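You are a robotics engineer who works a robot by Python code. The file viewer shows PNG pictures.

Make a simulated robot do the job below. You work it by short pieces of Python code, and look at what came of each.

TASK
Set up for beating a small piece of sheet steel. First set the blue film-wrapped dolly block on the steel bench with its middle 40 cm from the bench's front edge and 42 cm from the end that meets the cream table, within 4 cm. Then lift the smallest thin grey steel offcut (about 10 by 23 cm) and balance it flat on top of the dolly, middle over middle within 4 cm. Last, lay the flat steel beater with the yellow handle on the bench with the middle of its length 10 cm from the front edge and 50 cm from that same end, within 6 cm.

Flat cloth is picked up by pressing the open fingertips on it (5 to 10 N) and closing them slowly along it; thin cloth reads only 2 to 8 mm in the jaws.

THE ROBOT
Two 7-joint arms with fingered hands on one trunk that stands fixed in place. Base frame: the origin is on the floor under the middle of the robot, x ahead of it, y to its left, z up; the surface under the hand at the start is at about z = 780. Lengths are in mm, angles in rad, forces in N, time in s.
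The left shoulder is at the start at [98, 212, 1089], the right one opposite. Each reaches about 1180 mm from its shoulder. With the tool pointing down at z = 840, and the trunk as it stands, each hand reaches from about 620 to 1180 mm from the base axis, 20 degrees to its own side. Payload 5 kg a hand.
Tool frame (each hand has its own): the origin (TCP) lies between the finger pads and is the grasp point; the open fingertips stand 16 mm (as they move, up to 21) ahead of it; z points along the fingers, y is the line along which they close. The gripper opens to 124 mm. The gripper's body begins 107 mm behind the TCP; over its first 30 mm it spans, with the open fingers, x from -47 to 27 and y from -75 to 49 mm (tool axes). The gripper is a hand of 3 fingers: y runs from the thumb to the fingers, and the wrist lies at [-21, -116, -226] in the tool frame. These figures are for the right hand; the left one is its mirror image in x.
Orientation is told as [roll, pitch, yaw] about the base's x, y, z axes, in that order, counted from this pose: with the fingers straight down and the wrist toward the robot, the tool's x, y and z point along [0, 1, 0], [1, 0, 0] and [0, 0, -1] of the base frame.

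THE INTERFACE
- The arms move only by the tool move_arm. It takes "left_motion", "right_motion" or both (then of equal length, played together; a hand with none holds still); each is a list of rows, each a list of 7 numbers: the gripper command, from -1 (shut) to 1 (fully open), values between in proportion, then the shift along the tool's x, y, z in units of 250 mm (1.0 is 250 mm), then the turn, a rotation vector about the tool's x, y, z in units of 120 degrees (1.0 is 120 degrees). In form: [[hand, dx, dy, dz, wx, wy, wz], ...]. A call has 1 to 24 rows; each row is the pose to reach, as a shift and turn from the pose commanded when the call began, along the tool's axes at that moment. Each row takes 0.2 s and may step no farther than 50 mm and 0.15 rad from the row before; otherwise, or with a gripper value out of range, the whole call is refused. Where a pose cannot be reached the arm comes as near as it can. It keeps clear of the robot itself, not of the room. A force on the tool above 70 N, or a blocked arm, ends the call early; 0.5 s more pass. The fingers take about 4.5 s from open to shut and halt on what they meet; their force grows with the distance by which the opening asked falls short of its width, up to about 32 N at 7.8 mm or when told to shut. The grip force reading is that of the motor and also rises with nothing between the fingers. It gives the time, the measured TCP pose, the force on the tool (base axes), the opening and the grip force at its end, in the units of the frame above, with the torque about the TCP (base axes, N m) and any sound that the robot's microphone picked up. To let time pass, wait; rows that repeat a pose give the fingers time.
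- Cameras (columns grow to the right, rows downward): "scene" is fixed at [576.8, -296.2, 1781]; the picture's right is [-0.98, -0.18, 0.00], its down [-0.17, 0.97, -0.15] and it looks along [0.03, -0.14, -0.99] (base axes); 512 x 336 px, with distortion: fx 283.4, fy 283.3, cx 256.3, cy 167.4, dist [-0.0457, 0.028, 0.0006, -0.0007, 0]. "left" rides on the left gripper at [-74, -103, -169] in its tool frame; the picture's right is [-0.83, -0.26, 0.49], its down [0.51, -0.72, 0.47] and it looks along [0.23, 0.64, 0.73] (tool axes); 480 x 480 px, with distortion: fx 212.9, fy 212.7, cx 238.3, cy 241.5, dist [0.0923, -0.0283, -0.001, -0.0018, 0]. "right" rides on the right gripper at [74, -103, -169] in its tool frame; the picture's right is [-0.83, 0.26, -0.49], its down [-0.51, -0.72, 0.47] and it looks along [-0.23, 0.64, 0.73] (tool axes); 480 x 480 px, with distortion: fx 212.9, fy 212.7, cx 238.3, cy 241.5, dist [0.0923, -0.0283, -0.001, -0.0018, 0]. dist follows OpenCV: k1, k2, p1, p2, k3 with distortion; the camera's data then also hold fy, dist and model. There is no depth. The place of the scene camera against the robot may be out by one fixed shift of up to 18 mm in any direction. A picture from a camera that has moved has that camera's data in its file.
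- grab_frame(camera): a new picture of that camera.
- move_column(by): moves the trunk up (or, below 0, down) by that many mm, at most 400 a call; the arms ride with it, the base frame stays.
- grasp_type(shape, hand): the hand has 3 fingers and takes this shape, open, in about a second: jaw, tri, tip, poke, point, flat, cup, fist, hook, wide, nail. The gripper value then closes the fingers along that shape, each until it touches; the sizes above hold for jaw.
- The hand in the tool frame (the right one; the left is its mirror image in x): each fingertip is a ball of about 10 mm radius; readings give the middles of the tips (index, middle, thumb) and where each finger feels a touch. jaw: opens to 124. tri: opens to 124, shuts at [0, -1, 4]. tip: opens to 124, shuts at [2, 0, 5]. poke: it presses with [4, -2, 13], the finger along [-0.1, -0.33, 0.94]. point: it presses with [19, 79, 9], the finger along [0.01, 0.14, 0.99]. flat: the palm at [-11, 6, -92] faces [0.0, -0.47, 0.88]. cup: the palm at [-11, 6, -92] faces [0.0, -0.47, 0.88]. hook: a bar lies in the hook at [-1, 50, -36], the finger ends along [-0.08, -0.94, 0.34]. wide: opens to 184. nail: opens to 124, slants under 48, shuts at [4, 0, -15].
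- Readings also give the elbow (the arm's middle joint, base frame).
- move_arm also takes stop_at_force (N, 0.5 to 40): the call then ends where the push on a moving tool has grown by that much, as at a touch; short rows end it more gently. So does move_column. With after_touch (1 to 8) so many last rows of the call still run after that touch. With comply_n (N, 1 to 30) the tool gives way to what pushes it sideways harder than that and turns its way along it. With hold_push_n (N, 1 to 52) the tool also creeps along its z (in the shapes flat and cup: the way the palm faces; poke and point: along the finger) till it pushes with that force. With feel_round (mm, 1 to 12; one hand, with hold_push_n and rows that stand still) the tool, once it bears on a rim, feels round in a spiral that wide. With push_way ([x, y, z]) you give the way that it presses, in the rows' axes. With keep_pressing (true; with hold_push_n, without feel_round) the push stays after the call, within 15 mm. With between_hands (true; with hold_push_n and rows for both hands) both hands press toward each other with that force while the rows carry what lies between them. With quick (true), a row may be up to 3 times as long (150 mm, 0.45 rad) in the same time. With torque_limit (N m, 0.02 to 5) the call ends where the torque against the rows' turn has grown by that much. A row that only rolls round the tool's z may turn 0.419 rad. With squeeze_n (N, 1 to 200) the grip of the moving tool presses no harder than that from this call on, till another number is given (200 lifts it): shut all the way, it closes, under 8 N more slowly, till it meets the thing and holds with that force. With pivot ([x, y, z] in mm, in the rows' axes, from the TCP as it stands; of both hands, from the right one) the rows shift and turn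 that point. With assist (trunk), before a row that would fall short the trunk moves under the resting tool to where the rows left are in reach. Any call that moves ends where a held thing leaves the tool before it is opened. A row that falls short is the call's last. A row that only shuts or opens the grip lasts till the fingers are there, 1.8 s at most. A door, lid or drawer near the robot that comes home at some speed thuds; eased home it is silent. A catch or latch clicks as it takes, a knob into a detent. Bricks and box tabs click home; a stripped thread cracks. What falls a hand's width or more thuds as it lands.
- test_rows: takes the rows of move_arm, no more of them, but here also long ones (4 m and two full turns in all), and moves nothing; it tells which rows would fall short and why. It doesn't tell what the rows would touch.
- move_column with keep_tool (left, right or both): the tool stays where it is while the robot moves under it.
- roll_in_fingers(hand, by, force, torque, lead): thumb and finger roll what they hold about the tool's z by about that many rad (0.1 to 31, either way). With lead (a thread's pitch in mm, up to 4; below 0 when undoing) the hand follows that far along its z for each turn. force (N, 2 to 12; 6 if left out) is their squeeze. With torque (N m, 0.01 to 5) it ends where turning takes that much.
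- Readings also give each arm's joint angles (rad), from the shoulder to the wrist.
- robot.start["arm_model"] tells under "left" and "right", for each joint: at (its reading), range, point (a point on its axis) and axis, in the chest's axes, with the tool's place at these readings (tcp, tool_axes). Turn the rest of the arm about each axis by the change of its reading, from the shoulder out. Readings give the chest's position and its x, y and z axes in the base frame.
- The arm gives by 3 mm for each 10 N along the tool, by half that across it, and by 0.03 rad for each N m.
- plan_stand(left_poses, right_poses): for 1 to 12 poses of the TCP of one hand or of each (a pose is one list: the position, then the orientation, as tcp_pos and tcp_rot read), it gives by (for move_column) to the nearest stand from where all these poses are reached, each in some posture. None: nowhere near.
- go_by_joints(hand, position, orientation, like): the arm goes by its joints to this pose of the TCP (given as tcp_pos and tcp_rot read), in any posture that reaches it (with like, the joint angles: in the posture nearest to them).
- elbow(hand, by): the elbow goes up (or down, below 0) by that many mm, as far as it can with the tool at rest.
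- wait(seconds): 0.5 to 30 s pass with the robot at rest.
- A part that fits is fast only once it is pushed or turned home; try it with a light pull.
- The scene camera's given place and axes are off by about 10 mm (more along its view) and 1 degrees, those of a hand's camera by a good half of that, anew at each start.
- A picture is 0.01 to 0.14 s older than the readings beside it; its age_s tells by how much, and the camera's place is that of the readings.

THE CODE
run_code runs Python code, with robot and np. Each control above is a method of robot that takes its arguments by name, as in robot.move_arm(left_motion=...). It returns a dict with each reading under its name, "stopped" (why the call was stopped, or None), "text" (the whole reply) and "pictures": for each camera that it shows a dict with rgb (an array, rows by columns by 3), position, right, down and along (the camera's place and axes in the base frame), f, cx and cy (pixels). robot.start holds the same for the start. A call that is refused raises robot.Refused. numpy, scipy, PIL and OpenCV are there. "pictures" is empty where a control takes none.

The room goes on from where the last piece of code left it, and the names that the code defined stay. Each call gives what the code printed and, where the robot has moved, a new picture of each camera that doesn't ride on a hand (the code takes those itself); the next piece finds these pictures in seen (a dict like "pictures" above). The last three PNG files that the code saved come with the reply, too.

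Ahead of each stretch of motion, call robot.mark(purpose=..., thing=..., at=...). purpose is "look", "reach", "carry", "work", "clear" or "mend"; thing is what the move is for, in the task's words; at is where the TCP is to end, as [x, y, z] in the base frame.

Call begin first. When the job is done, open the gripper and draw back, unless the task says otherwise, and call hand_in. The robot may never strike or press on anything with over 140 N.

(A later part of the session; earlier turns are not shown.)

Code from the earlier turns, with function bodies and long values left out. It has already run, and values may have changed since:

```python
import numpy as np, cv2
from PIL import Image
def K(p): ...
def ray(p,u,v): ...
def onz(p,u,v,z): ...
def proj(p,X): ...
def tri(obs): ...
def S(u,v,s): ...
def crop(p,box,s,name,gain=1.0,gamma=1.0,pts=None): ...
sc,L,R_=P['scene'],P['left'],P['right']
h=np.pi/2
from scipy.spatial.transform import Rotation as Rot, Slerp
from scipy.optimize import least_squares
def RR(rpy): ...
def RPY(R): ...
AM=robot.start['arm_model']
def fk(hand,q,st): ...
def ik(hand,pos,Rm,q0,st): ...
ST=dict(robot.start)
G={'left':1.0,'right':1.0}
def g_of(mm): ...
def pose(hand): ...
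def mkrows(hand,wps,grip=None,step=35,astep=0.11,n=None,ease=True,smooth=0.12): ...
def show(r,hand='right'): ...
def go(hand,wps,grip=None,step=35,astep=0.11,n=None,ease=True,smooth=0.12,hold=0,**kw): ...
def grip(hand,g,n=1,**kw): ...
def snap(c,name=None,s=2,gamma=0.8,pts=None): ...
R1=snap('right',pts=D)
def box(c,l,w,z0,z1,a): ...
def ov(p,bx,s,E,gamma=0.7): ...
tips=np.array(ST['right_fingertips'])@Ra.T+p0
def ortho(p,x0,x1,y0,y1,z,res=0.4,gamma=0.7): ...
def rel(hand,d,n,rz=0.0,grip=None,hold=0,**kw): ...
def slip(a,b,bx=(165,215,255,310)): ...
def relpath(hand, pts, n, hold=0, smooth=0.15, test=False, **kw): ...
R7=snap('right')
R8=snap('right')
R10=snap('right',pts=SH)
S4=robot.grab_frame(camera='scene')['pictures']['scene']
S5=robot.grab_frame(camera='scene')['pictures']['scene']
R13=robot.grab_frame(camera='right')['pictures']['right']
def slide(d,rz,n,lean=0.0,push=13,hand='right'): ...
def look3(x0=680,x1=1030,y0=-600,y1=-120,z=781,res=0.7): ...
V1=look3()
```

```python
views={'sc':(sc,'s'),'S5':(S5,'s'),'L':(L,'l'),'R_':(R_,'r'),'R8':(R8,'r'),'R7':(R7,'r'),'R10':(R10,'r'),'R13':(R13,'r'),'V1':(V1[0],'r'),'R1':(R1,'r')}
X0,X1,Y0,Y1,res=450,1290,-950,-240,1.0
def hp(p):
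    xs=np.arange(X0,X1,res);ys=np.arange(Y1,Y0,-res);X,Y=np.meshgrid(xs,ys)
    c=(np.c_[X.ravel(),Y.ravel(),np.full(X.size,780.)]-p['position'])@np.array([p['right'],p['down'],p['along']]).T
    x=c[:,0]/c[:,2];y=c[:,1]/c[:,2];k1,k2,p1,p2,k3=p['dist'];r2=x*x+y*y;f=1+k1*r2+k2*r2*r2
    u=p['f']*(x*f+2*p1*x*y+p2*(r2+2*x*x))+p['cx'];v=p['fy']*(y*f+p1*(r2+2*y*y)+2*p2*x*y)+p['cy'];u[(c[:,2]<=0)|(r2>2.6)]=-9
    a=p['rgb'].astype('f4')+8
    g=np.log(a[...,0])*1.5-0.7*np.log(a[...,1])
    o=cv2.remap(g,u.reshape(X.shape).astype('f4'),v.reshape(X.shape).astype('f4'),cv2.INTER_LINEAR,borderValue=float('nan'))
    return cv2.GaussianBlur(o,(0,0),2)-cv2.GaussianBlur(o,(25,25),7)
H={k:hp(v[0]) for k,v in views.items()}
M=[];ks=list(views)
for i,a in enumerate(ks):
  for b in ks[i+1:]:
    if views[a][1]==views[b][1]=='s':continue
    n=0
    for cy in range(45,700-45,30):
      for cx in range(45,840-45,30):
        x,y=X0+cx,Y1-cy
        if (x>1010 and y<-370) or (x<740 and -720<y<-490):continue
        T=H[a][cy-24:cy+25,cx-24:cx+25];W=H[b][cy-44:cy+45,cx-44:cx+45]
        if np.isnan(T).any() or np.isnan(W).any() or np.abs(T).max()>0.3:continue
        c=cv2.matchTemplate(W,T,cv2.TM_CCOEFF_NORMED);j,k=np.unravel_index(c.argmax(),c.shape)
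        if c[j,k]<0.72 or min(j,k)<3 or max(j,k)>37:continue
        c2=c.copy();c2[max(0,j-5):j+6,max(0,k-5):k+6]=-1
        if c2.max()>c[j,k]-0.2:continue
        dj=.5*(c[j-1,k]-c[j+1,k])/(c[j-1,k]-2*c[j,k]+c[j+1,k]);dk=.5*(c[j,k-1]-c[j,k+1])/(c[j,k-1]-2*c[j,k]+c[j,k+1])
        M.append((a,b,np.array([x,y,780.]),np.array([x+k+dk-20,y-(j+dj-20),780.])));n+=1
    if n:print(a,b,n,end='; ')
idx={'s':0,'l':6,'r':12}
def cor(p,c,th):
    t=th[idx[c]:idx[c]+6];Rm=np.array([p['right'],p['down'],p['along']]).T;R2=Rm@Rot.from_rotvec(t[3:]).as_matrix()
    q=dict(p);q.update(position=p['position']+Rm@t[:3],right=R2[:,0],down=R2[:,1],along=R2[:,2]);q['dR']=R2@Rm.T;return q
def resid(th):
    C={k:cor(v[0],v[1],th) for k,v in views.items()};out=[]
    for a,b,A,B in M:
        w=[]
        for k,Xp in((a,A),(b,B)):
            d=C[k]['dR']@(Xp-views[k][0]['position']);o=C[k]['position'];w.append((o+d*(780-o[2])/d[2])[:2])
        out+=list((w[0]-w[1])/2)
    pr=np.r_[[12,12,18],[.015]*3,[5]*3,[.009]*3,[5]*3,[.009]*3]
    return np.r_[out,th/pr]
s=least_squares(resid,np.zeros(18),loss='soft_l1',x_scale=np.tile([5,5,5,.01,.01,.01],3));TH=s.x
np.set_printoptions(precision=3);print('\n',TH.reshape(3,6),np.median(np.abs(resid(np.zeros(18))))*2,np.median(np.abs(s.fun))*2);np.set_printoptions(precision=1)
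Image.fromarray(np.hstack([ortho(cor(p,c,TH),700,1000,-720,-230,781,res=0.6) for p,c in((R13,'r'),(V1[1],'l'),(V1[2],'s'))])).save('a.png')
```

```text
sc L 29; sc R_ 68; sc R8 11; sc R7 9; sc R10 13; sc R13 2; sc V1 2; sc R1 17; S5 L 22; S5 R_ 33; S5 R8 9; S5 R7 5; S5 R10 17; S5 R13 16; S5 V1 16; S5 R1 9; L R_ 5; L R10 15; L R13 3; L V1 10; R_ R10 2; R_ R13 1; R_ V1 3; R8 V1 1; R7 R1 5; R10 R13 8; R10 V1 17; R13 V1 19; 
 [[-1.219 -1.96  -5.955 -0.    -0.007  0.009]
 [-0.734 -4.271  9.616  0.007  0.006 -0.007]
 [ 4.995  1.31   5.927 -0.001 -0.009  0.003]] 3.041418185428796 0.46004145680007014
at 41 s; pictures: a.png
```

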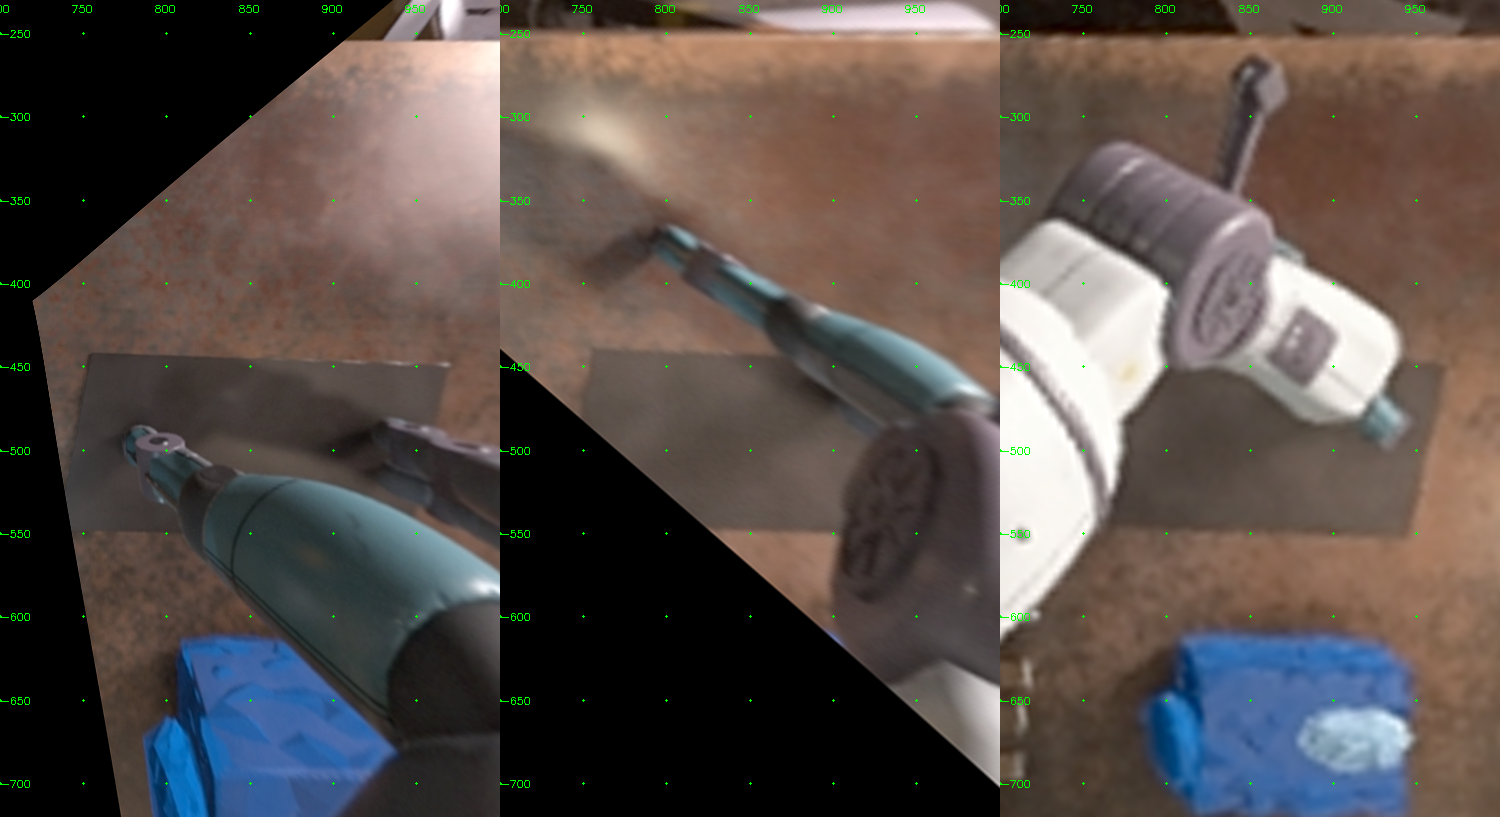

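```python
print(proj(cor(R1,'r',TH),tips))
def resid2(th): return np.r_[resid(th),np.tile(((proj(cor(R1,'r',th),tips[:2])-[[248,231.8],[264.3,242.8]])/1.0).ravel(),6)]
s=least_squares(resid2,TH,loss='soft_l1',x_scale=np.tile([5,5,5,.01,.01,.01],3));TH=s.x
np.set_printoptions(precision=3);print(TH.reshape(3,6));np.set_printoptions(precision=1)
print(proj(cor(R1,'r',TH),tips))
scc=cor(sc,'s',TH)
for n,(u,v) in dict(c=(183,562),e=(860,683),e2=(1270,752),end=(215,437),end2=(335,5)).items(): print(n,onz(scc,*S(u,v,3),780))
def look3(x0=680,x1=1030,y0=-600,y1=-120,z=781,res=0.7):
    ps=[cor(robot.grab_frame(camera=c)['pictures'][c],c[0],TH) for c in('right','left','scene')]
    Image.fromarray(np.hstack([ortho(p,x0,x1,y0,y1,z,res=res) for p in ps])).save('a.png');return ps
Image.fromarray(np.vstack([np.hstack([ortho(cor(p,'r',TH),710,1000,-580,-420,781,res=0.4) for p in(R13,V1[0])]),np.hstack([ortho(cor(p,c,TH),710,1000,-740,-580,840,res=0.4) for p,c in((R8,'r'),(S4,'s'))])])).save('a.png')
print(robot.test_rows(right_motion=mkrows('right',[[853,-420,815,0,0,-0.66],[851,-495,812,0,0,-1.6]]))['text'])
```

```text
[[248.1 230.2]
 [264.4 240.1]
 [212.5 373. ]]
[[-2.068 -0.1   -7.254  0.002 -0.007  0.009]
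 [-1.416 -4.077  9.865  0.007  0.006 -0.008]
 [ 4.599  0.413  5.697 -0.002 -0.008  0.002]]
[[248.3 230.9]
 [264.5 240.8]
 [212.7 374. ]]
c [1300.  -252.9  780. ]
e [ 472.7 -250.2  780. ]
e2 [ -10.  -250.2  780. ]
end [1302.  -409.5  780. ]
end2 [ 1301.5 -1013.2   780. ]
every row is in reach
right fingertips at the last pose, as now bent (base frame): [[857.0, -564.0, 800.0], [833.0, -566.0, 799.0], [853.0, -426.0, 803.0]]
at 43 s; pictures: scene, a.png
```

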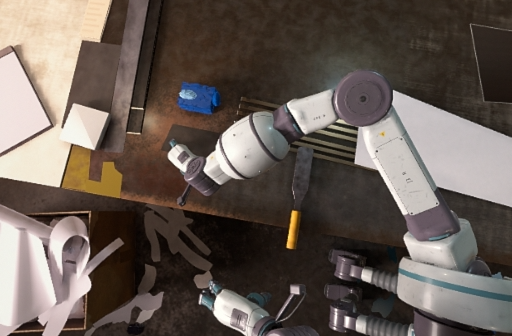

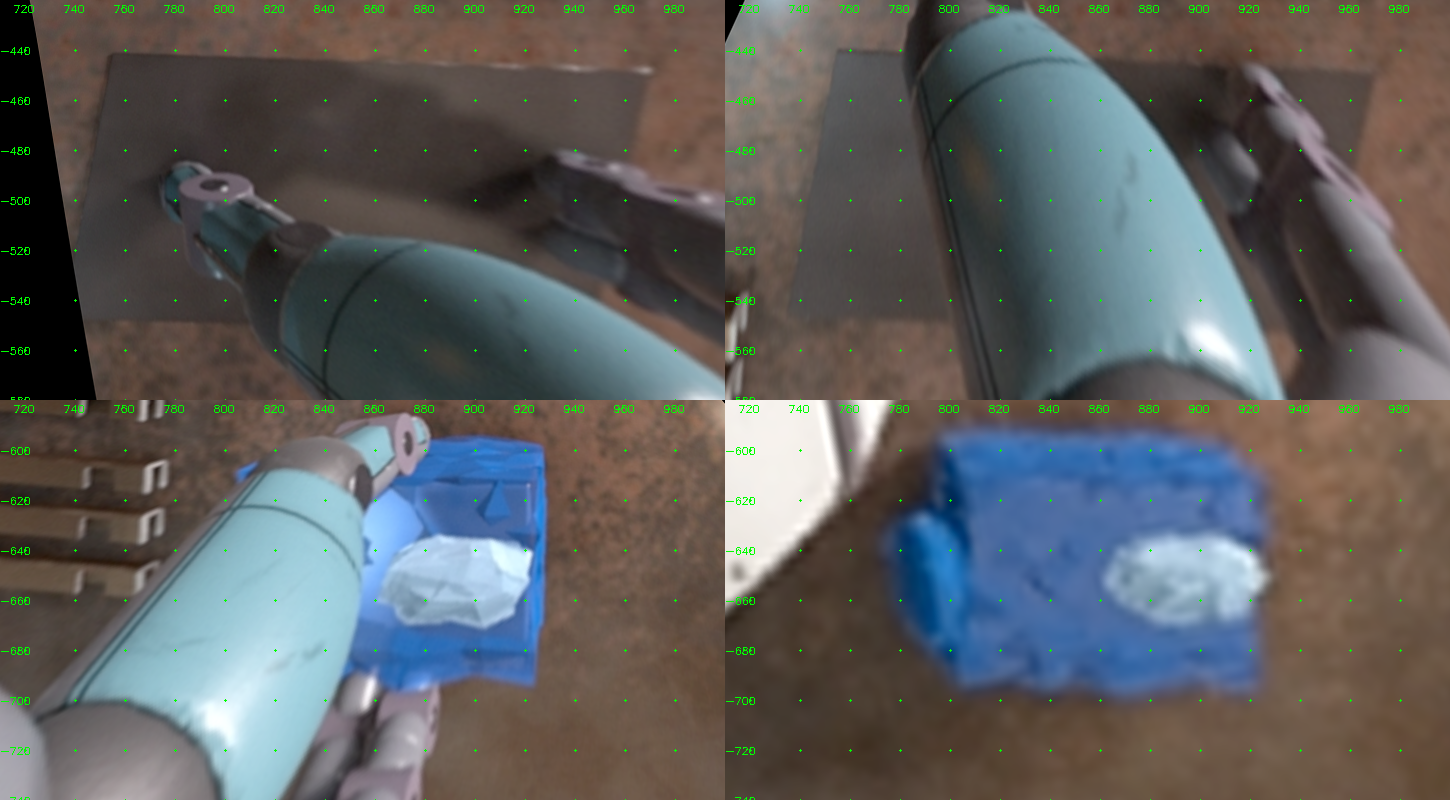

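```python
robot.mark(purpose='mend',thing='smallest thin grey steel offcut',at=[849,-496,800])
r=rel('right',[0,0,26],3)
r=robot.grasp_type(shape='nail',hand='right');show(r);G['right']=1.0
robot.mark(purpose='reach',thing='smallest thin grey steel offcut',at=[849,-496,796])
r=go('right',[[850,-490,812,0,0,-1.52],[849,-496,803,0,0,-1.604]],grip=g_of(112))
V2=look3(720,990,-620,-390,res=0.55)
snap('right')
```

```text
t 44.3 stopped None
{'tcp_pos': [853.4, -411.8, 812.4], 'tcp_rot': [-0.004, -0.041, -0.624], 'force': [0.4, -0.2, 0.0], 'wrist_torque': [-0.02, 0.0, -0.02], 'finger_gap': 123.0, 'grip_force': 0.0, 'shape': 'jaw', 'fingertips': [[9.2, 68.5, 5.7], [-16.6, 70.8, 4.7], [0.3, -71.5, 1.6]], 'joint angles': [-0.464, 2.246, 0.771, 1.709, 1.056, -1.047, 1.632], 'elbow': [393.6, -570.1, 1212.3], "joints allow a turn about the tool's z of": [1.92, -3.316]}
{'trunk travel left (down, up)': [-278.0, 286.0], 'chest position': [82.8, -0.2, 1100.1]}
t 45.2 stopped None
{'tcp_pos': [853.1, -411.8, 812.9], 'tcp_rot': [-0.004, -0.041, -0.624], 'force': [-0.1, 0.9, 0.0], 'wrist_torque': [0.04, 0.01, -0.01], 'finger_gap': 111.3, 'grip_force': 0.1, 'shape': 'nail', 'fingertips': [[-0.2, 70.9, 3.7], [-13.1, -4.3, -51.2], [0.3, -71.5, 1.6]], 'joint angles': [-0.464, 2.246, 0.771, 1.709, 1.056, -1.047, 1.632], 'elbow': [393.6, -570.1, 1212.3]}
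{'trunk travel left (down, up)': [-278.0, 286.0], 'chest position': [82.5, -0.2, 1100.1]}
t 47.9 stopped None
{'tcp_pos': [849.1, -496.2, 802.8], 'tcp_rot': [0.0, 0.004, -1.601], 'force': [0.5, 0.0, -0.3], 'wrist_torque': [0.0, 0.04, 0.02], 'finger_gap': 109.4, 'grip_force': 0.2, 'shape': 'nail', 'fingertips': [[-0.2, 65.4, 4.9], [-12.9, -3.7, -56.5], [0.1, -67.4, 3.3]], 'joint angles': [-0.574, 2.377, 0.81, 1.386, 1.386, -1.492, 2.183], 'elbow': [446.0, -524.8, 1194.4], "joints allow a turn about the tool's z of": [1.222, -3.84]}
{'trunk travel left (down, up)': [-278.0, 286.0], 'chest position': [82.7, -0.1, 1099.6]}
at 48 s; pictures: scene, a.png, right.png
```

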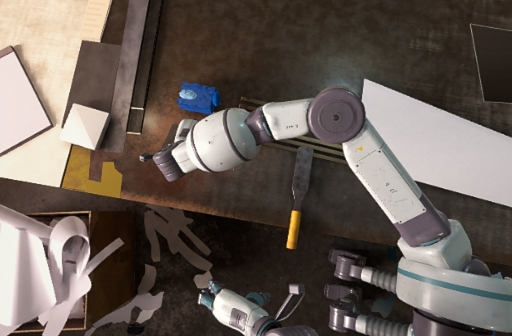

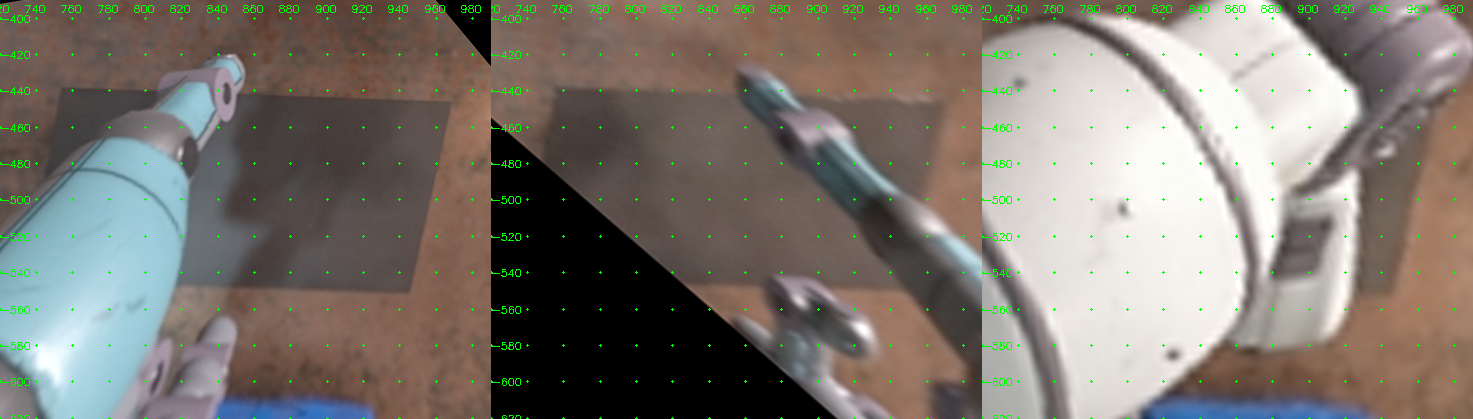

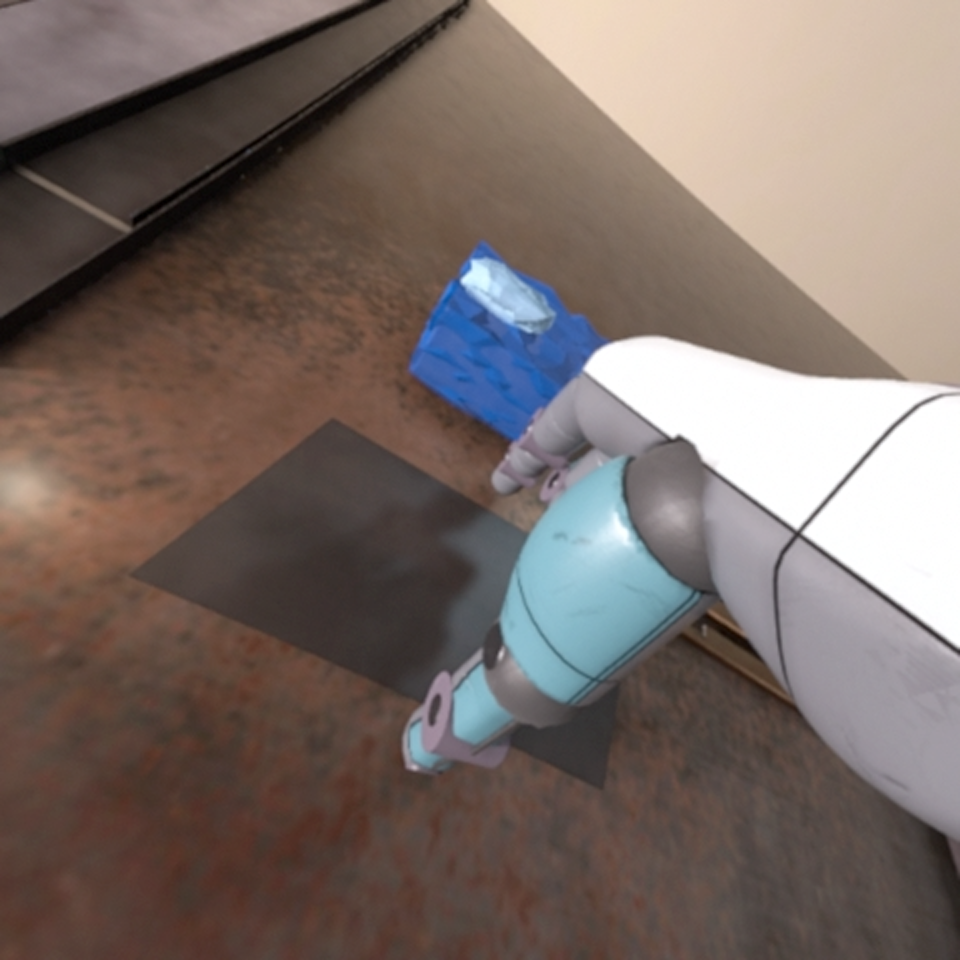

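```python
r=rel('right',[2,0.5,-7],3,hold=2,hold_push_n=5)
```

```text
t 49.1 stopped None
{'tcp_pos': [850.0, -496.7, 793.4], 'tcp_rot': [0.002, 0.002, -1.599], 'force': [-0.5, -0.1, 5.5], 'mean force': [0.15, -0.35, 6.28], 'wrist_torque': [-0.03, 0.01, -0.02], 'finger_gap': 109.4, 'grip_force': 0.1, 'shape': 'nail', 'fingertips': [[0.2, 65.4, 4.4], [-12.9, -3.7, -56.5], [0.1, -67.4, 3.3]], 'touch': [[0.5, 66.1, 12.8], None, [-0.3, -66.0, 12.2]], 'joint angles': [-0.588, 2.384, 0.806, 1.377, 1.382, -1.478, 2.19], 'elbow': [451.6, -521.5, 1190.5], "joints allow a turn about the tool's z of": [1.222, -3.84]}
{'trunk travel left (down, up)': [-278.0, 286.0], 'chest position': [81.3, 0.3, 1100.1]}
at 49 s; pictures: scene
```

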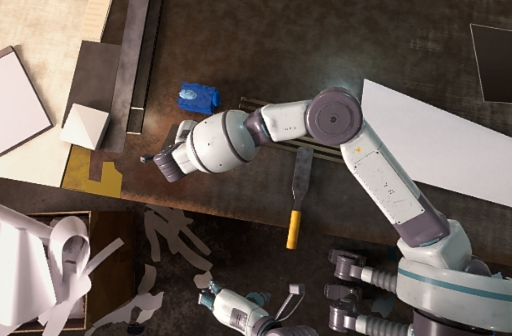

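```python
r=grip('right',-1,8,squeeze_n=10,hold_push_n=5)
V3=look3(720,990,-620,-390,res=0.55)
snap('right')
```

```text
t 51.9 stopped stopped in row 4 (right hand): the held thing left the tool; the commanded pose is now the measured one
{'tcp_pos': [851.5, -494.0, 795.9], 'tcp_rot': [0.003, 0.014, -1.597], 'force': [0.0, 1.3, 2.1], 'mean force': [-0.26, 1.69, 6.49], 'wrist_torque': [0.1, -0.04, 0.03], 'finger_gap': 67.2, 'grip_force': 10.0, 'shape': 'nail', 'fingertips': [[2.6, 31.1, -2.5], [-13.5, -3.6, -68.7], [-0.1, -36.1, 3.4]], 'touch': [None, None, [5.2, -42.0, 15.9]], 'joint angles': [-0.583, 2.379, 0.812, 1.379, 1.391, -1.475, 2.183], 'elbow': [447.9, -525.5, 1192.9], "joints allow a turn about the tool's z of": [1.222, -3.84]}
{'trunk travel left (down, up)': [-277.0, 286.0], 'chest position': [81.5, 0.4, 1100.1], 'stopped in row 4 (right hand)': 'the held thing left the tool; the commanded pose is now the measured one'}
at 52 s; pictures: scene, a.png, right.png
```

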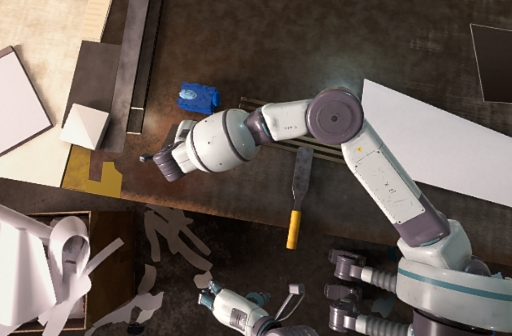

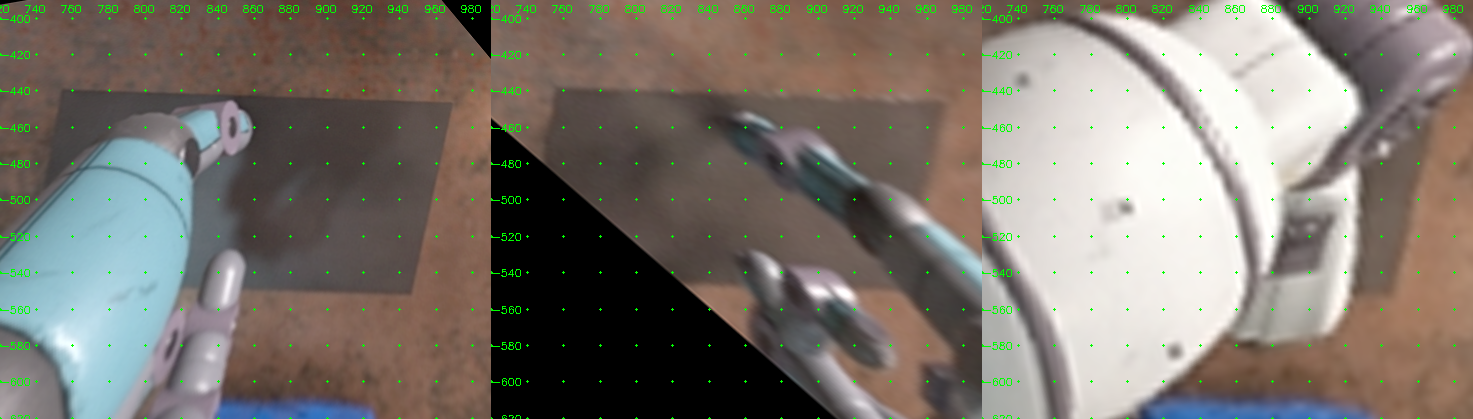

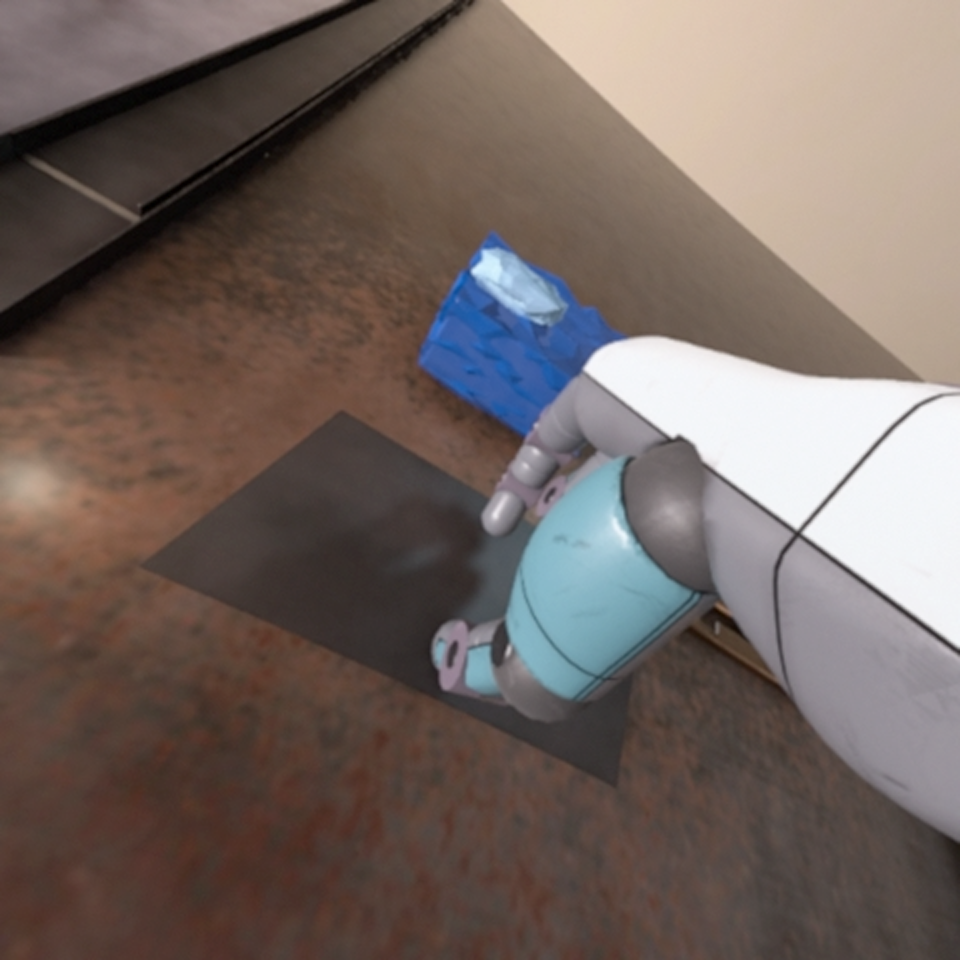

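```python
np.set_printoptions(precision=2)
def Rpinch(t,head=-np.pi/2):
    hd=np.array([np.cos(head),np.sin(head),0]);z=hd*np.cos(t)+np.array([0,0,-np.sin(t)]);y=-hd*np.sin(t)+np.array([0,0,-np.cos(t)])
    return np.array([np.cross(y,z),y,z]).T
def segd(a,b,c,d):
    t=np.linspace(0,1,30)[:,None];A=a+(b-a)*t;B=c+(d-c)*t
    return np.linalg.norm(A[:,None]-B[None],axis=2).min()
lp,lR,lj=fk('left',ST['left_joint angles'],ST)
for head in(-np.pi/2,-1.3):
    rp=RPY(Rpinch(0.25,head));print('rpy',rp)
    q=np.array(ST['right_joint angles'])
    for ps in [[848,-566,795,0,0,-.03],[851,-330,795,0,0,0],[851,-270,850,*RPY(Rpinch(1.1,-2.3))],[851,-180,790,*rp],[851,-233,781,*rp],[860,-400,870,*rp],[866,-597,843,*rp]]:
        q,e,er=ik('right',np.array(ps[:3]),RR(ps[3:]),q,ST);j=fk('right',q,ST)[2]
        print(np.array(ps),q,round(e,1),round(er,3),j[3].round(),j[5].round(),round(segd(j[3],j[5],lp+lR@[0,80,10],lp+lR@[0,50,-120])))
    print(robot.plan_stand(right_poses=[[851,-180,790,*map(float,rp)],[851,-233,781,*map(float,rp)],[866,-597,843,*map(float,rp)]])['text'])
def absrows(hand,wps,g=None):
    p0,Ra=pose(hand)
    return [[float(a) for a in [G[hand] if g is None else g,*(Ra.T@(np.array(w[:3])-p0)/250),*(Rot.from_matrix(Ra.T@RR(w[3:])).as_rotvec()/(2*np.pi/3))]] for w in wps]
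rp=RPY(Rpinch(0.25))
print(robot.test_rows(right_motion=absrows('right',[[848,-566,810,0,0,-.03],[851,-330,795,0,0,0],[851,-270,850,*RPY(Rpinch(1.1,-2.3))],[851,-180,790,*rp],[851,-233,781,*rp],[860,-400,870,*rp],[866,-597,843,*rp]]))['text'])
for poses in ([[447,-375,795,0,0,0],[801,-351,795,0,0,0]],[[447,-375,795,0,0,3.14],[801,-351,795,0,0,-h]]):
    print(robot.plan_stand(left_poses=poses)['text'])
```

```text
rpy [0.   1.32 1.57]
[ 848.   -566.    795.      0.      0.     -0.03] [-0.62  1.97  0.96  1.44  1.5  -0.67  0.38] 0.0 0.0 [ 308. -640. 1138.] [ 732. -584. 1020.] 507
[ 851 -330  795    0    0    0] [-0.65  2.17  1.03  1.72  1.14 -0.8   0.98] 0.0 0.0 [ 386. -589. 1155.] [ 735. -351. 1020.] 278
[ 851.   -270.    850.      0.      0.47    0.84] [-0.77  2.43  1.3   1.32  1.79 -1.29 -0.27] 0.0 0.0 [ 479. -496. 1147.] [ 866. -285. 1103.] 281
[ 851.   -180.    790.      0.      1.32    1.57] [-1.08  2.57  1.57  1.58  1.04 -1.83 -0.67] 87.1 0.227 [ 514. -442. 1031.] [780. -89. 994.] 93
[ 851.   -233.    781.      0.      1.32    1.57] [-1.1   2.57  1.57  1.51  1.01 -1.85 -0.73] 62.3 0.161 [ 513. -442. 1022.] [ 802. -109.  976.] 121
[ 860.   -400.    870.      0.      1.32    1.57] [-0.99  2.54  1.54  1.26  1.   -1.91 -0.99] 0.0 0.0 [ 512. -453. 1069.] [ 881. -210. 1038.] 224
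[ 866.   -597.    843.      0.      1.32    1.57] [-1.    2.36  1.5   1.12  0.95 -1.69 -1.22] 0.0 0.0 [ 463. -522. 1064.] [ 887. -407. 1011.] 372
by: -200.0
rpy [0.   1.32 1.84]
[ 848.   -566.    795.      0.      0.     -0.03] [-0.62  1.97  0.96  1.44  1.5  -0.67  0.38] 0.0 0.0 [ 308. -640. 1138.] [ 732. -584. 1020.] 507
[ 851 -330  795    0    0    0] [-0.65  2.17  1.03  1.72  1.14 -0.8   0.98] 0.0 0.0 [ 386. -589. 1155.] [ 735. -351. 1020.] 278
[ 851.   -270.    850.      0.      0.47    0.84] [-0.77  2.43  1.3   1.32  1.79 -1.29 -0.27] 0.0 0.0 [ 479. -496. 1147.] [ 866. -285. 1103.] 281
[ 851.   -180.    790.      0.      1.32    1.84] [-1.1   2.57  1.57  1.64  0.92 -1.8  -0.87] 65.6 0.175 [ 513. -442. 1022.] [755. -73. 982.] 71
[ 851.   -233.    781.      0.      1.32    1.84] [-1.12  2.57  1.57  1.57  0.89 -1.81 -0.92] 39.8 0.106 [ 512. -442. 1013.] [777. -91. 964.] 101
[ 860.   -400.    870.      0.      1.32    1.84] [-1.01  2.45  1.57  1.46  0.92 -1.83 -1.14] 0.0 0.0 [ 487. -491. 1061.] [ 830. -211. 1038.] 201
[ 866.   -597.    843.      0.      1.32    1.84] [-1.03  2.25  1.55  1.33  0.87 -1.59 -1.37] 0.0 0.0 [ 423. -562. 1058.] [ 836. -408. 1011.] 364
by: -200.0
right hand would fall short: row 4, 5, 6, 7 (row 4: the arm would meet the other arm; short by 53.0 mm and 2.618 rad; another posture of the arm reaches the last pose; with assist the robot looks for a place from which the rows are in reach)
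right fingertips at the last pose, as now bent (base frame): [[864.0, -586.0, 814.0], [879.0, -530.0, 863.0], [865.0, -609.0, 875.0]]
by: 0.0
by: 0.0
at 55 s; pictures: scene
```

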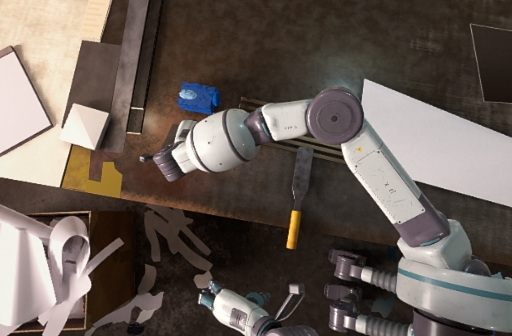

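```python
F=lambda a:[float(x) for x in a]
for t in(0.25,0.4):
  for dx in(0,-40):
    rp=F(RPY(Rpinch(t)))
    print(t,dx,robot.plan_stand(left_poses=[[851+dx,-180,790,*rp],[851+dx,-233,781,*rp],[866+dx,-597,843,*rp],[866+dx,-597,870,*rp]])['text'])
rp=F(RPY(Rpinch(0.25)))
for x,y,hd in[(760,-652,0),(790,-652,0),(815,-590,-0.5),(830,-580,0),(800,-597,-h)]:
    q,e,er=ik('left',np.array([x,y,850]),Rpinch(0.25,hd),np.array([2.2,-.2,-1.2,1,1,-1,1.5]),ST)
    print(x,y,hd,q,round(e),robot.plan_stand(left_poses=[[x,y,850,*F(RPY(Rpinch(0.25,hd)))]])['text'])
q=np.array([2.2,.9,-1.5,1.7,1.1,-.8,1.0])
for ps in [[851,-330,795,0,0,0],[851,-270,850,*RPY(Rpinch(1.1,-2.3))],[851,-190,790,*rp],[851,-233,781,*rp],[860,-400,870,*rp],[866,-597,843,*rp]]:
    q,e,er=ik('right',np.array(ps[:3]),RR(ps[3:]),q,ST);j=fk('right',q,ST)[2]
    print(np.array(ps),q,round(e,1),round(er,3),j[3].round(),j[5].round())
```

```text
0.25 0 by: None
0.25 -40 by: None
0.4 0 by: None
0.4 -40 by: None
760 -652 0 [ 1.21 -0.4  -0.72  1.3   0.25 -0.97  3.  ] 175 by: None
790 -652 0 [ 1.32 -0.4  -0.71  1.17  0.36 -0.92  3.  ] 167 by: None
815 -590 -0.5 [ 1.5  -0.4  -0.75  1.06  0.49 -1.08  3.  ] 95 by: None
830 -580 0 [ 1.3  -0.4  -0.61  1.24  0.22 -1.05  3.  ] 149 by: None
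800 -597 -1.5707963267948966 [ 2.08 -0.4  -1.57  0.68  1.83 -0.89  2.53] 24 by: None
[ 851 -330  795    0    0    0] [ 2.15  1.03 -1.65  1.72  1.05 -0.99  0.86] 0.0 0.0 [ 374. -603. 1073.] [ 735. -351. 1020.]
[ 851.   -270.    850.      0.      0.47    0.84] [ 2.19  0.72 -1.52  1.32  1.6  -1.44 -0.25] 0.0 0.0 [ 480. -501. 1086.] [ 866. -285. 1103.]
[ 851.   -190.    790.      0.      1.32    1.57] [ 2.22  0.25 -1.93  1.14  1.31 -1.79 -0.69] 0.0 0.0 [ 570. -297. 1086.] [872.  -0. 958.]
[ 851.   -233.    781.      0.      1.32    1.57] [ 2.22  0.32 -1.94  1.18  1.29 -1.76 -0.71] 0.0 0.0 [ 563. -329. 1085.] [872. -43. 949.]
[ 860.   -400.    870.      0.      1.32    1.57] [ 2.35  0.57 -1.96  1.26  1.26 -1.74 -0.91] 0.0 0.0 [ 516. -440. 1140.] [ 881. -210. 1038.]
[ 866.   -597.    843.      0.      1.32    1.57] [ 2.33  0.74 -2.02  1.12  1.19 -1.55 -1.15] 0.0 0.0 [ 471. -511. 1122.] [ 887. -407. 1011.]
at 57 s; pictures: scene
```

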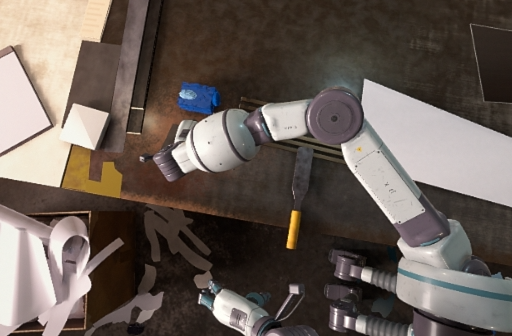

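```python
rg=np.array(AM['right']['range'])
def ikm(hand,pos,Rm,q0,m=0.05):
    rg=np.array(AM[hand]['range']);lo,hi=rg[:,0]+m,rg[:,1]-m;q0=np.clip(q0,lo+1e-3,hi-1e-3)
    def f(q):
        p,R,_=fk(hand,q,ST);return np.r_[(p-pos)/100,Rot.from_matrix(R@Rm.T).as_rotvec()*3,0.005*(q-q0)]
    s=least_squares(f,q0,bounds=(lo,hi),max_nfev=60);return s.x,np.linalg.norm(s.fun[:3])*100
for t in(0.25,0.35,0.45):
  for hd in(-1.57,-1.3,-1.05):
    out=[]
    for x in(660,700,740,780,820,850):
        q,e=ikm('right',np.array([x,-228,781]),Rpinch(t,hd),np.array([-.8,2.5,1.3,1.6,1,-1.8,-.6]));out.append(round(e))
    print(t,hd,out,q)
```

```text
0.25 -1.57 [17, 27, 39, 53, 67, 78] [-1.09  2.52  1.57  1.58  1.01 -1.82 -0.71]
0.25 -1.3 [5, 12, 22, 34, 46, 56] [-1.1   2.52  1.55  1.64  0.91 -1.77 -0.9 ]
0.25 -1.05 [0, 0, 3, 12, 24, 33] [-1.1   2.52  1.52  1.69  0.84 -1.71 -1.06]
0.35 -1.57 [4, 15, 28, 42, 56, 68] [-1.08  2.52  1.57  1.55  1.09 -1.77 -0.71]
0.35 -1.3 [0, 1, 12, 24, 37, 48] [-1.1   2.52  1.57  1.61  0.99 -1.73 -0.91]
0.35 -1.05 [0, 0, 0, 5, 17, 27] [-1.1   2.52  1.56  1.66  0.92 -1.69 -1.09]
0.45 -1.57 [0, 3, 16, 30, 45, 57] [-1.06  2.52  1.57  1.53  1.16 -1.71 -0.72]
0.45 -1.3 [0, 0, 2, 15, 29, 40] [-1.08  2.52  1.57  1.58  1.08 -1.69 -0.92]
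0.45 -1.05 [0, 0, 0, 0, 11, 21] [-1.09  2.52  1.57  1.62  1.02 -1.65 -1.11]
at 57 s; pictures: none, as the robot has not moved
```

```python
robot.mark(purpose='mend',thing='smallest thin grey steel offcut',at=[856,-563,794])
r=go('right',[[851,-494,812,0,0,-1.56],[853,-512,818,0,0,-0.8],[856,-560,812,0,0,-0.1],[856,-563,802,0,-0.004,-0.033]],grip=1.0,smooth=0.06,squeeze_n=200)
V4=look3(720,990,-640,-390,res=0.55)
```

```text
t 61.1 stopped None
{'tcp_pos': [855.3, -565.1, 801.4], 'tcp_rot': [-0.005, -0.003, -0.032], 'force': [-0.5, -1.4, -0.5], 'wrist_torque': [-0.01, 0.01, -0.01], 'finger_gap': 114.1, 'grip_force': 0.1, 'shape': 'nail', 'fingertips': [[1.3, 66.8, 4.2], [-12.9, -5.3, -57.2], [0.8, -72.4, 1.9]], 'joint angles': [-0.503, 2.025, 0.799, 1.435, 1.567, -0.616, 0.391], 'elbow': [318.8, -636.0, 1163.6], "joints allow a turn about the tool's z of": [2.618, -1.745]}
{'trunk travel left (down, up)': [-277.0, 286.0], 'chest position': [82.2, -0.2, 1099.1]}
at 61 s; pictures: scene, a.png
```

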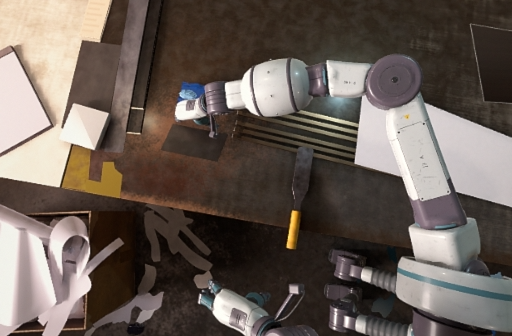

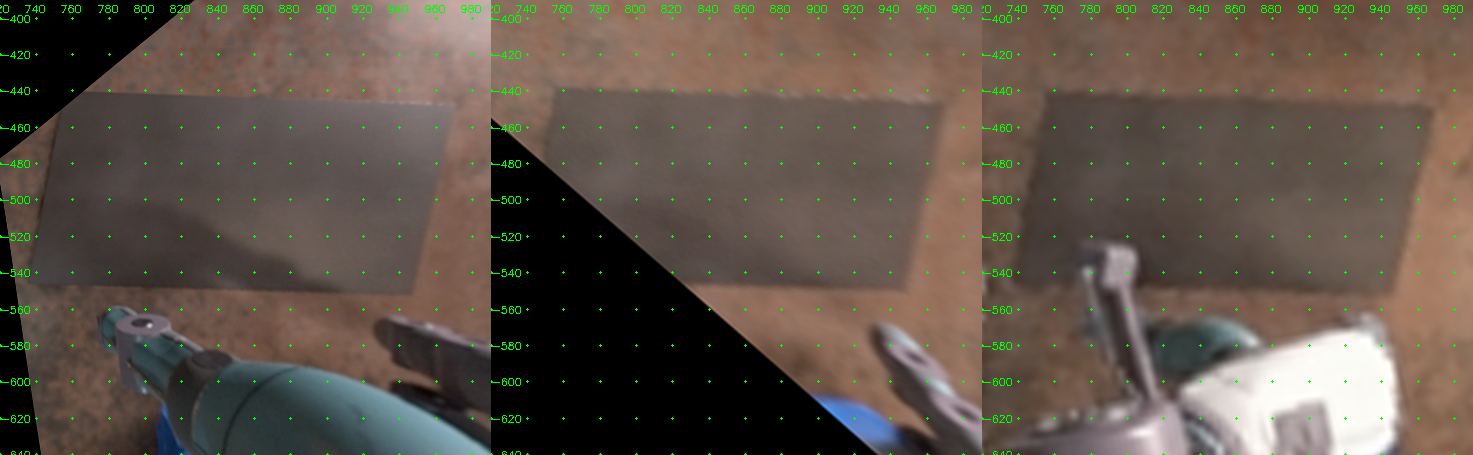

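```python
robot.mark(purpose='work',thing='smallest thin grey steel offcut',at=[820,-318,793])
r=rel('right',[4,4,-7],3,hold=1,hold_push_n=6)
def arc(icr,ang,n,extra=(0,0),push=6,hand='right',lean=0):
    p0,Rc=pose(hand);v=np.ones(n);v[0]=v[-1]=0.35;v[1]=v[-2]=0.75;rows=[];c=np.r_[icr,p0[2]]
    for ti in np.cumsum(v)/v.sum():
        Q=Rot.from_rotvec([0,0,ang*ti]).as_matrix();d=Q@(p0-c)+c-p0+np.r_[extra,0]*min(1,ti*3)
        rows.append(F([G[hand],*(Rc.T@d/250),*(Rot.from_matrix(Rc.T@Q@Rc@Rot.from_rotvec([lean,0,0]).as_matrix()).as_rotvec()/(2*np.pi/3))]))
    r=robot.move_arm(**{hand+'_motion':rows},hold_push_n=push);show(r,hand);return r
t=r.get('right_touch')
if t and t[0] and t[2]:
    r=arc([539,-485],0.25,10,extra=(0,5))
V5=look3(660,990,-620,-300,res=0.66)
```

```text
t 62.4 stopped None
{'tcp_pos': [860.6, -560.6, 791.3], 'tcp_rot': [-0.005, -0.001, -0.032], 'force': [0.7, -1.5, 5.3], 'wrist_torque': [0.03, 0.28, 0.02], 'finger_gap': 124.3, 'grip_force': 0.0, 'shape': 'nail', 'fingertips': [[-0.1, 73.1, 1.8], [-12.9, -5.3, -57.2], [-0.6, -73.2, 1.9]], 'touch': [[-0.9, 73.3, 10.3], None, [-1.5, -74.0, 10.9]], 'joint angles': [-0.525, 2.044, 0.796, 1.419, 1.571, -0.595, 0.401], 'elbow': [332.7, -628.1, 1162.2], "joints allow a turn about the tool's z of": [2.618, -1.745]}
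{'trunk travel left (down, up)': [-277.0, 286.0], 'chest position': [81.7, 0.0, 1099.2]}
t 64.9 stopped None
{'tcp_pos': [870.2, -473.4, 791.2], 'tcp_rot': [-0.006, -0.001, 0.216], 'force': [0.8, -2.2, 6.5], 'wrist_torque': [-0.07, 0.14, 0.01], 'finger_gap': 120.7, 'grip_force': 0.1, 'shape': 'nail', 'fingertips': [[-0.2, 69.1, 3.5], [-12.9, -5.3, -57.2], [0.0, -72.1, 1.9]], 'touch': [[2.0, 70.4, 10.9], None, [0.7, -72.4, 11.1]], 'joint angles': [-0.564, 2.1, 0.852, 1.463, 1.703, -0.571, 0.162], 'elbow': [350.3, -610.2, 1163.7], "joints allow a turn about the tool's z of": [2.793, -1.745]}
{'trunk travel left (down, up)': [-277.0, 286.0], 'chest position': [81.8, -0.1, 1100.1]}
at 65 s; pictures: scene, a.png
```

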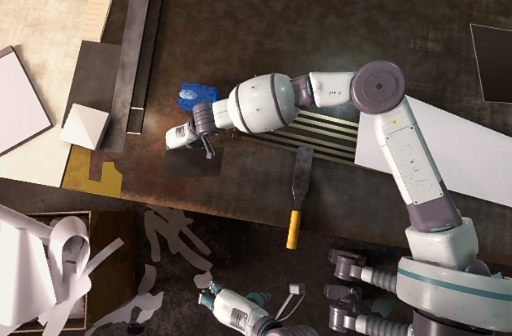

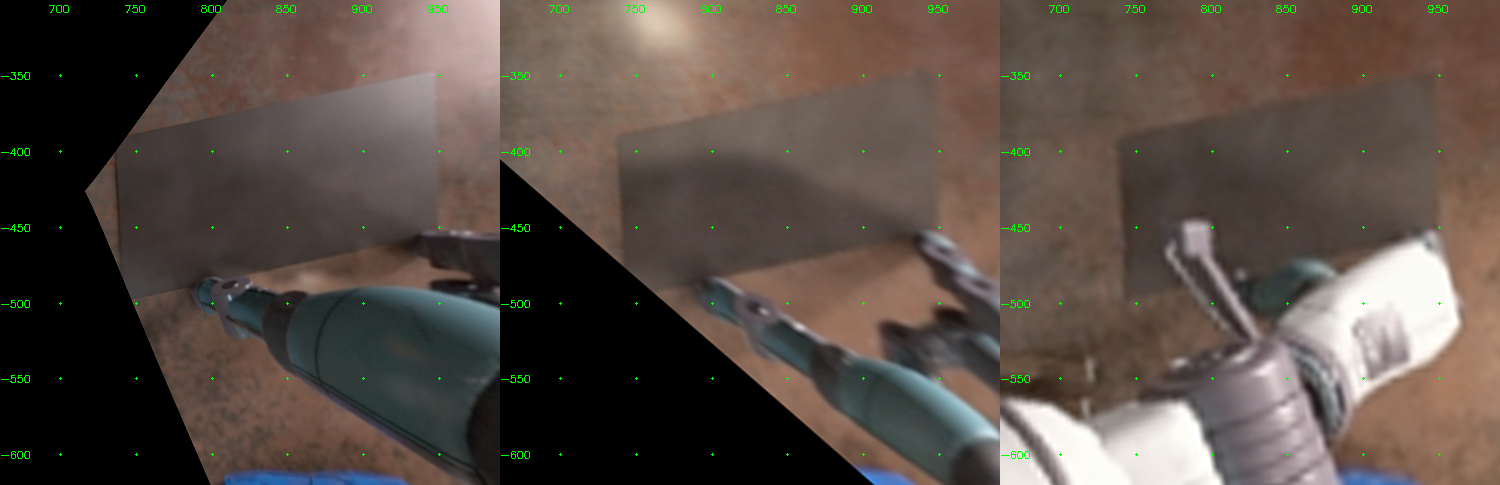

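```python
r=arc([540,-483.6],0.52,17)
V6=look3(620,950,-440,-120,res=0.66)
R14=snap('right')
```

```text
t 68.8 stopped None
{'tcp_pos': [820.5, -310.0, 791.3], 'tcp_rot': [-0.004, 0.0, 0.732], 'force': [0.4, -2.1, 6.1], 'wrist_torque': [-0.13, 0.15, 0.11], 'finger_gap': 113.0, 'grip_force': 0.2, 'shape': 'nail', 'fingertips': [[1.2, 72.5, 1.5], [-12.9, -5.3, -57.2], [1.7, -70.4, 2.2]], 'touch': [[1.2, 73.3, 10.1], None, [6.6, -75.1, 11.2]], 'joint angles': [-0.627, 2.145, 0.976, 1.635, 1.901, -0.604, -0.281], 'elbow': [374.1, -596.3, 1153.5], "joints allow a turn about the tool's z of": [0.175, -2.269]}
{'trunk travel left (down, up)': [-277.0, 286.0], 'chest position': [82.0, 0.1, 1100.1]}
at 69 s; pictures: scene, a.png, right.png
```

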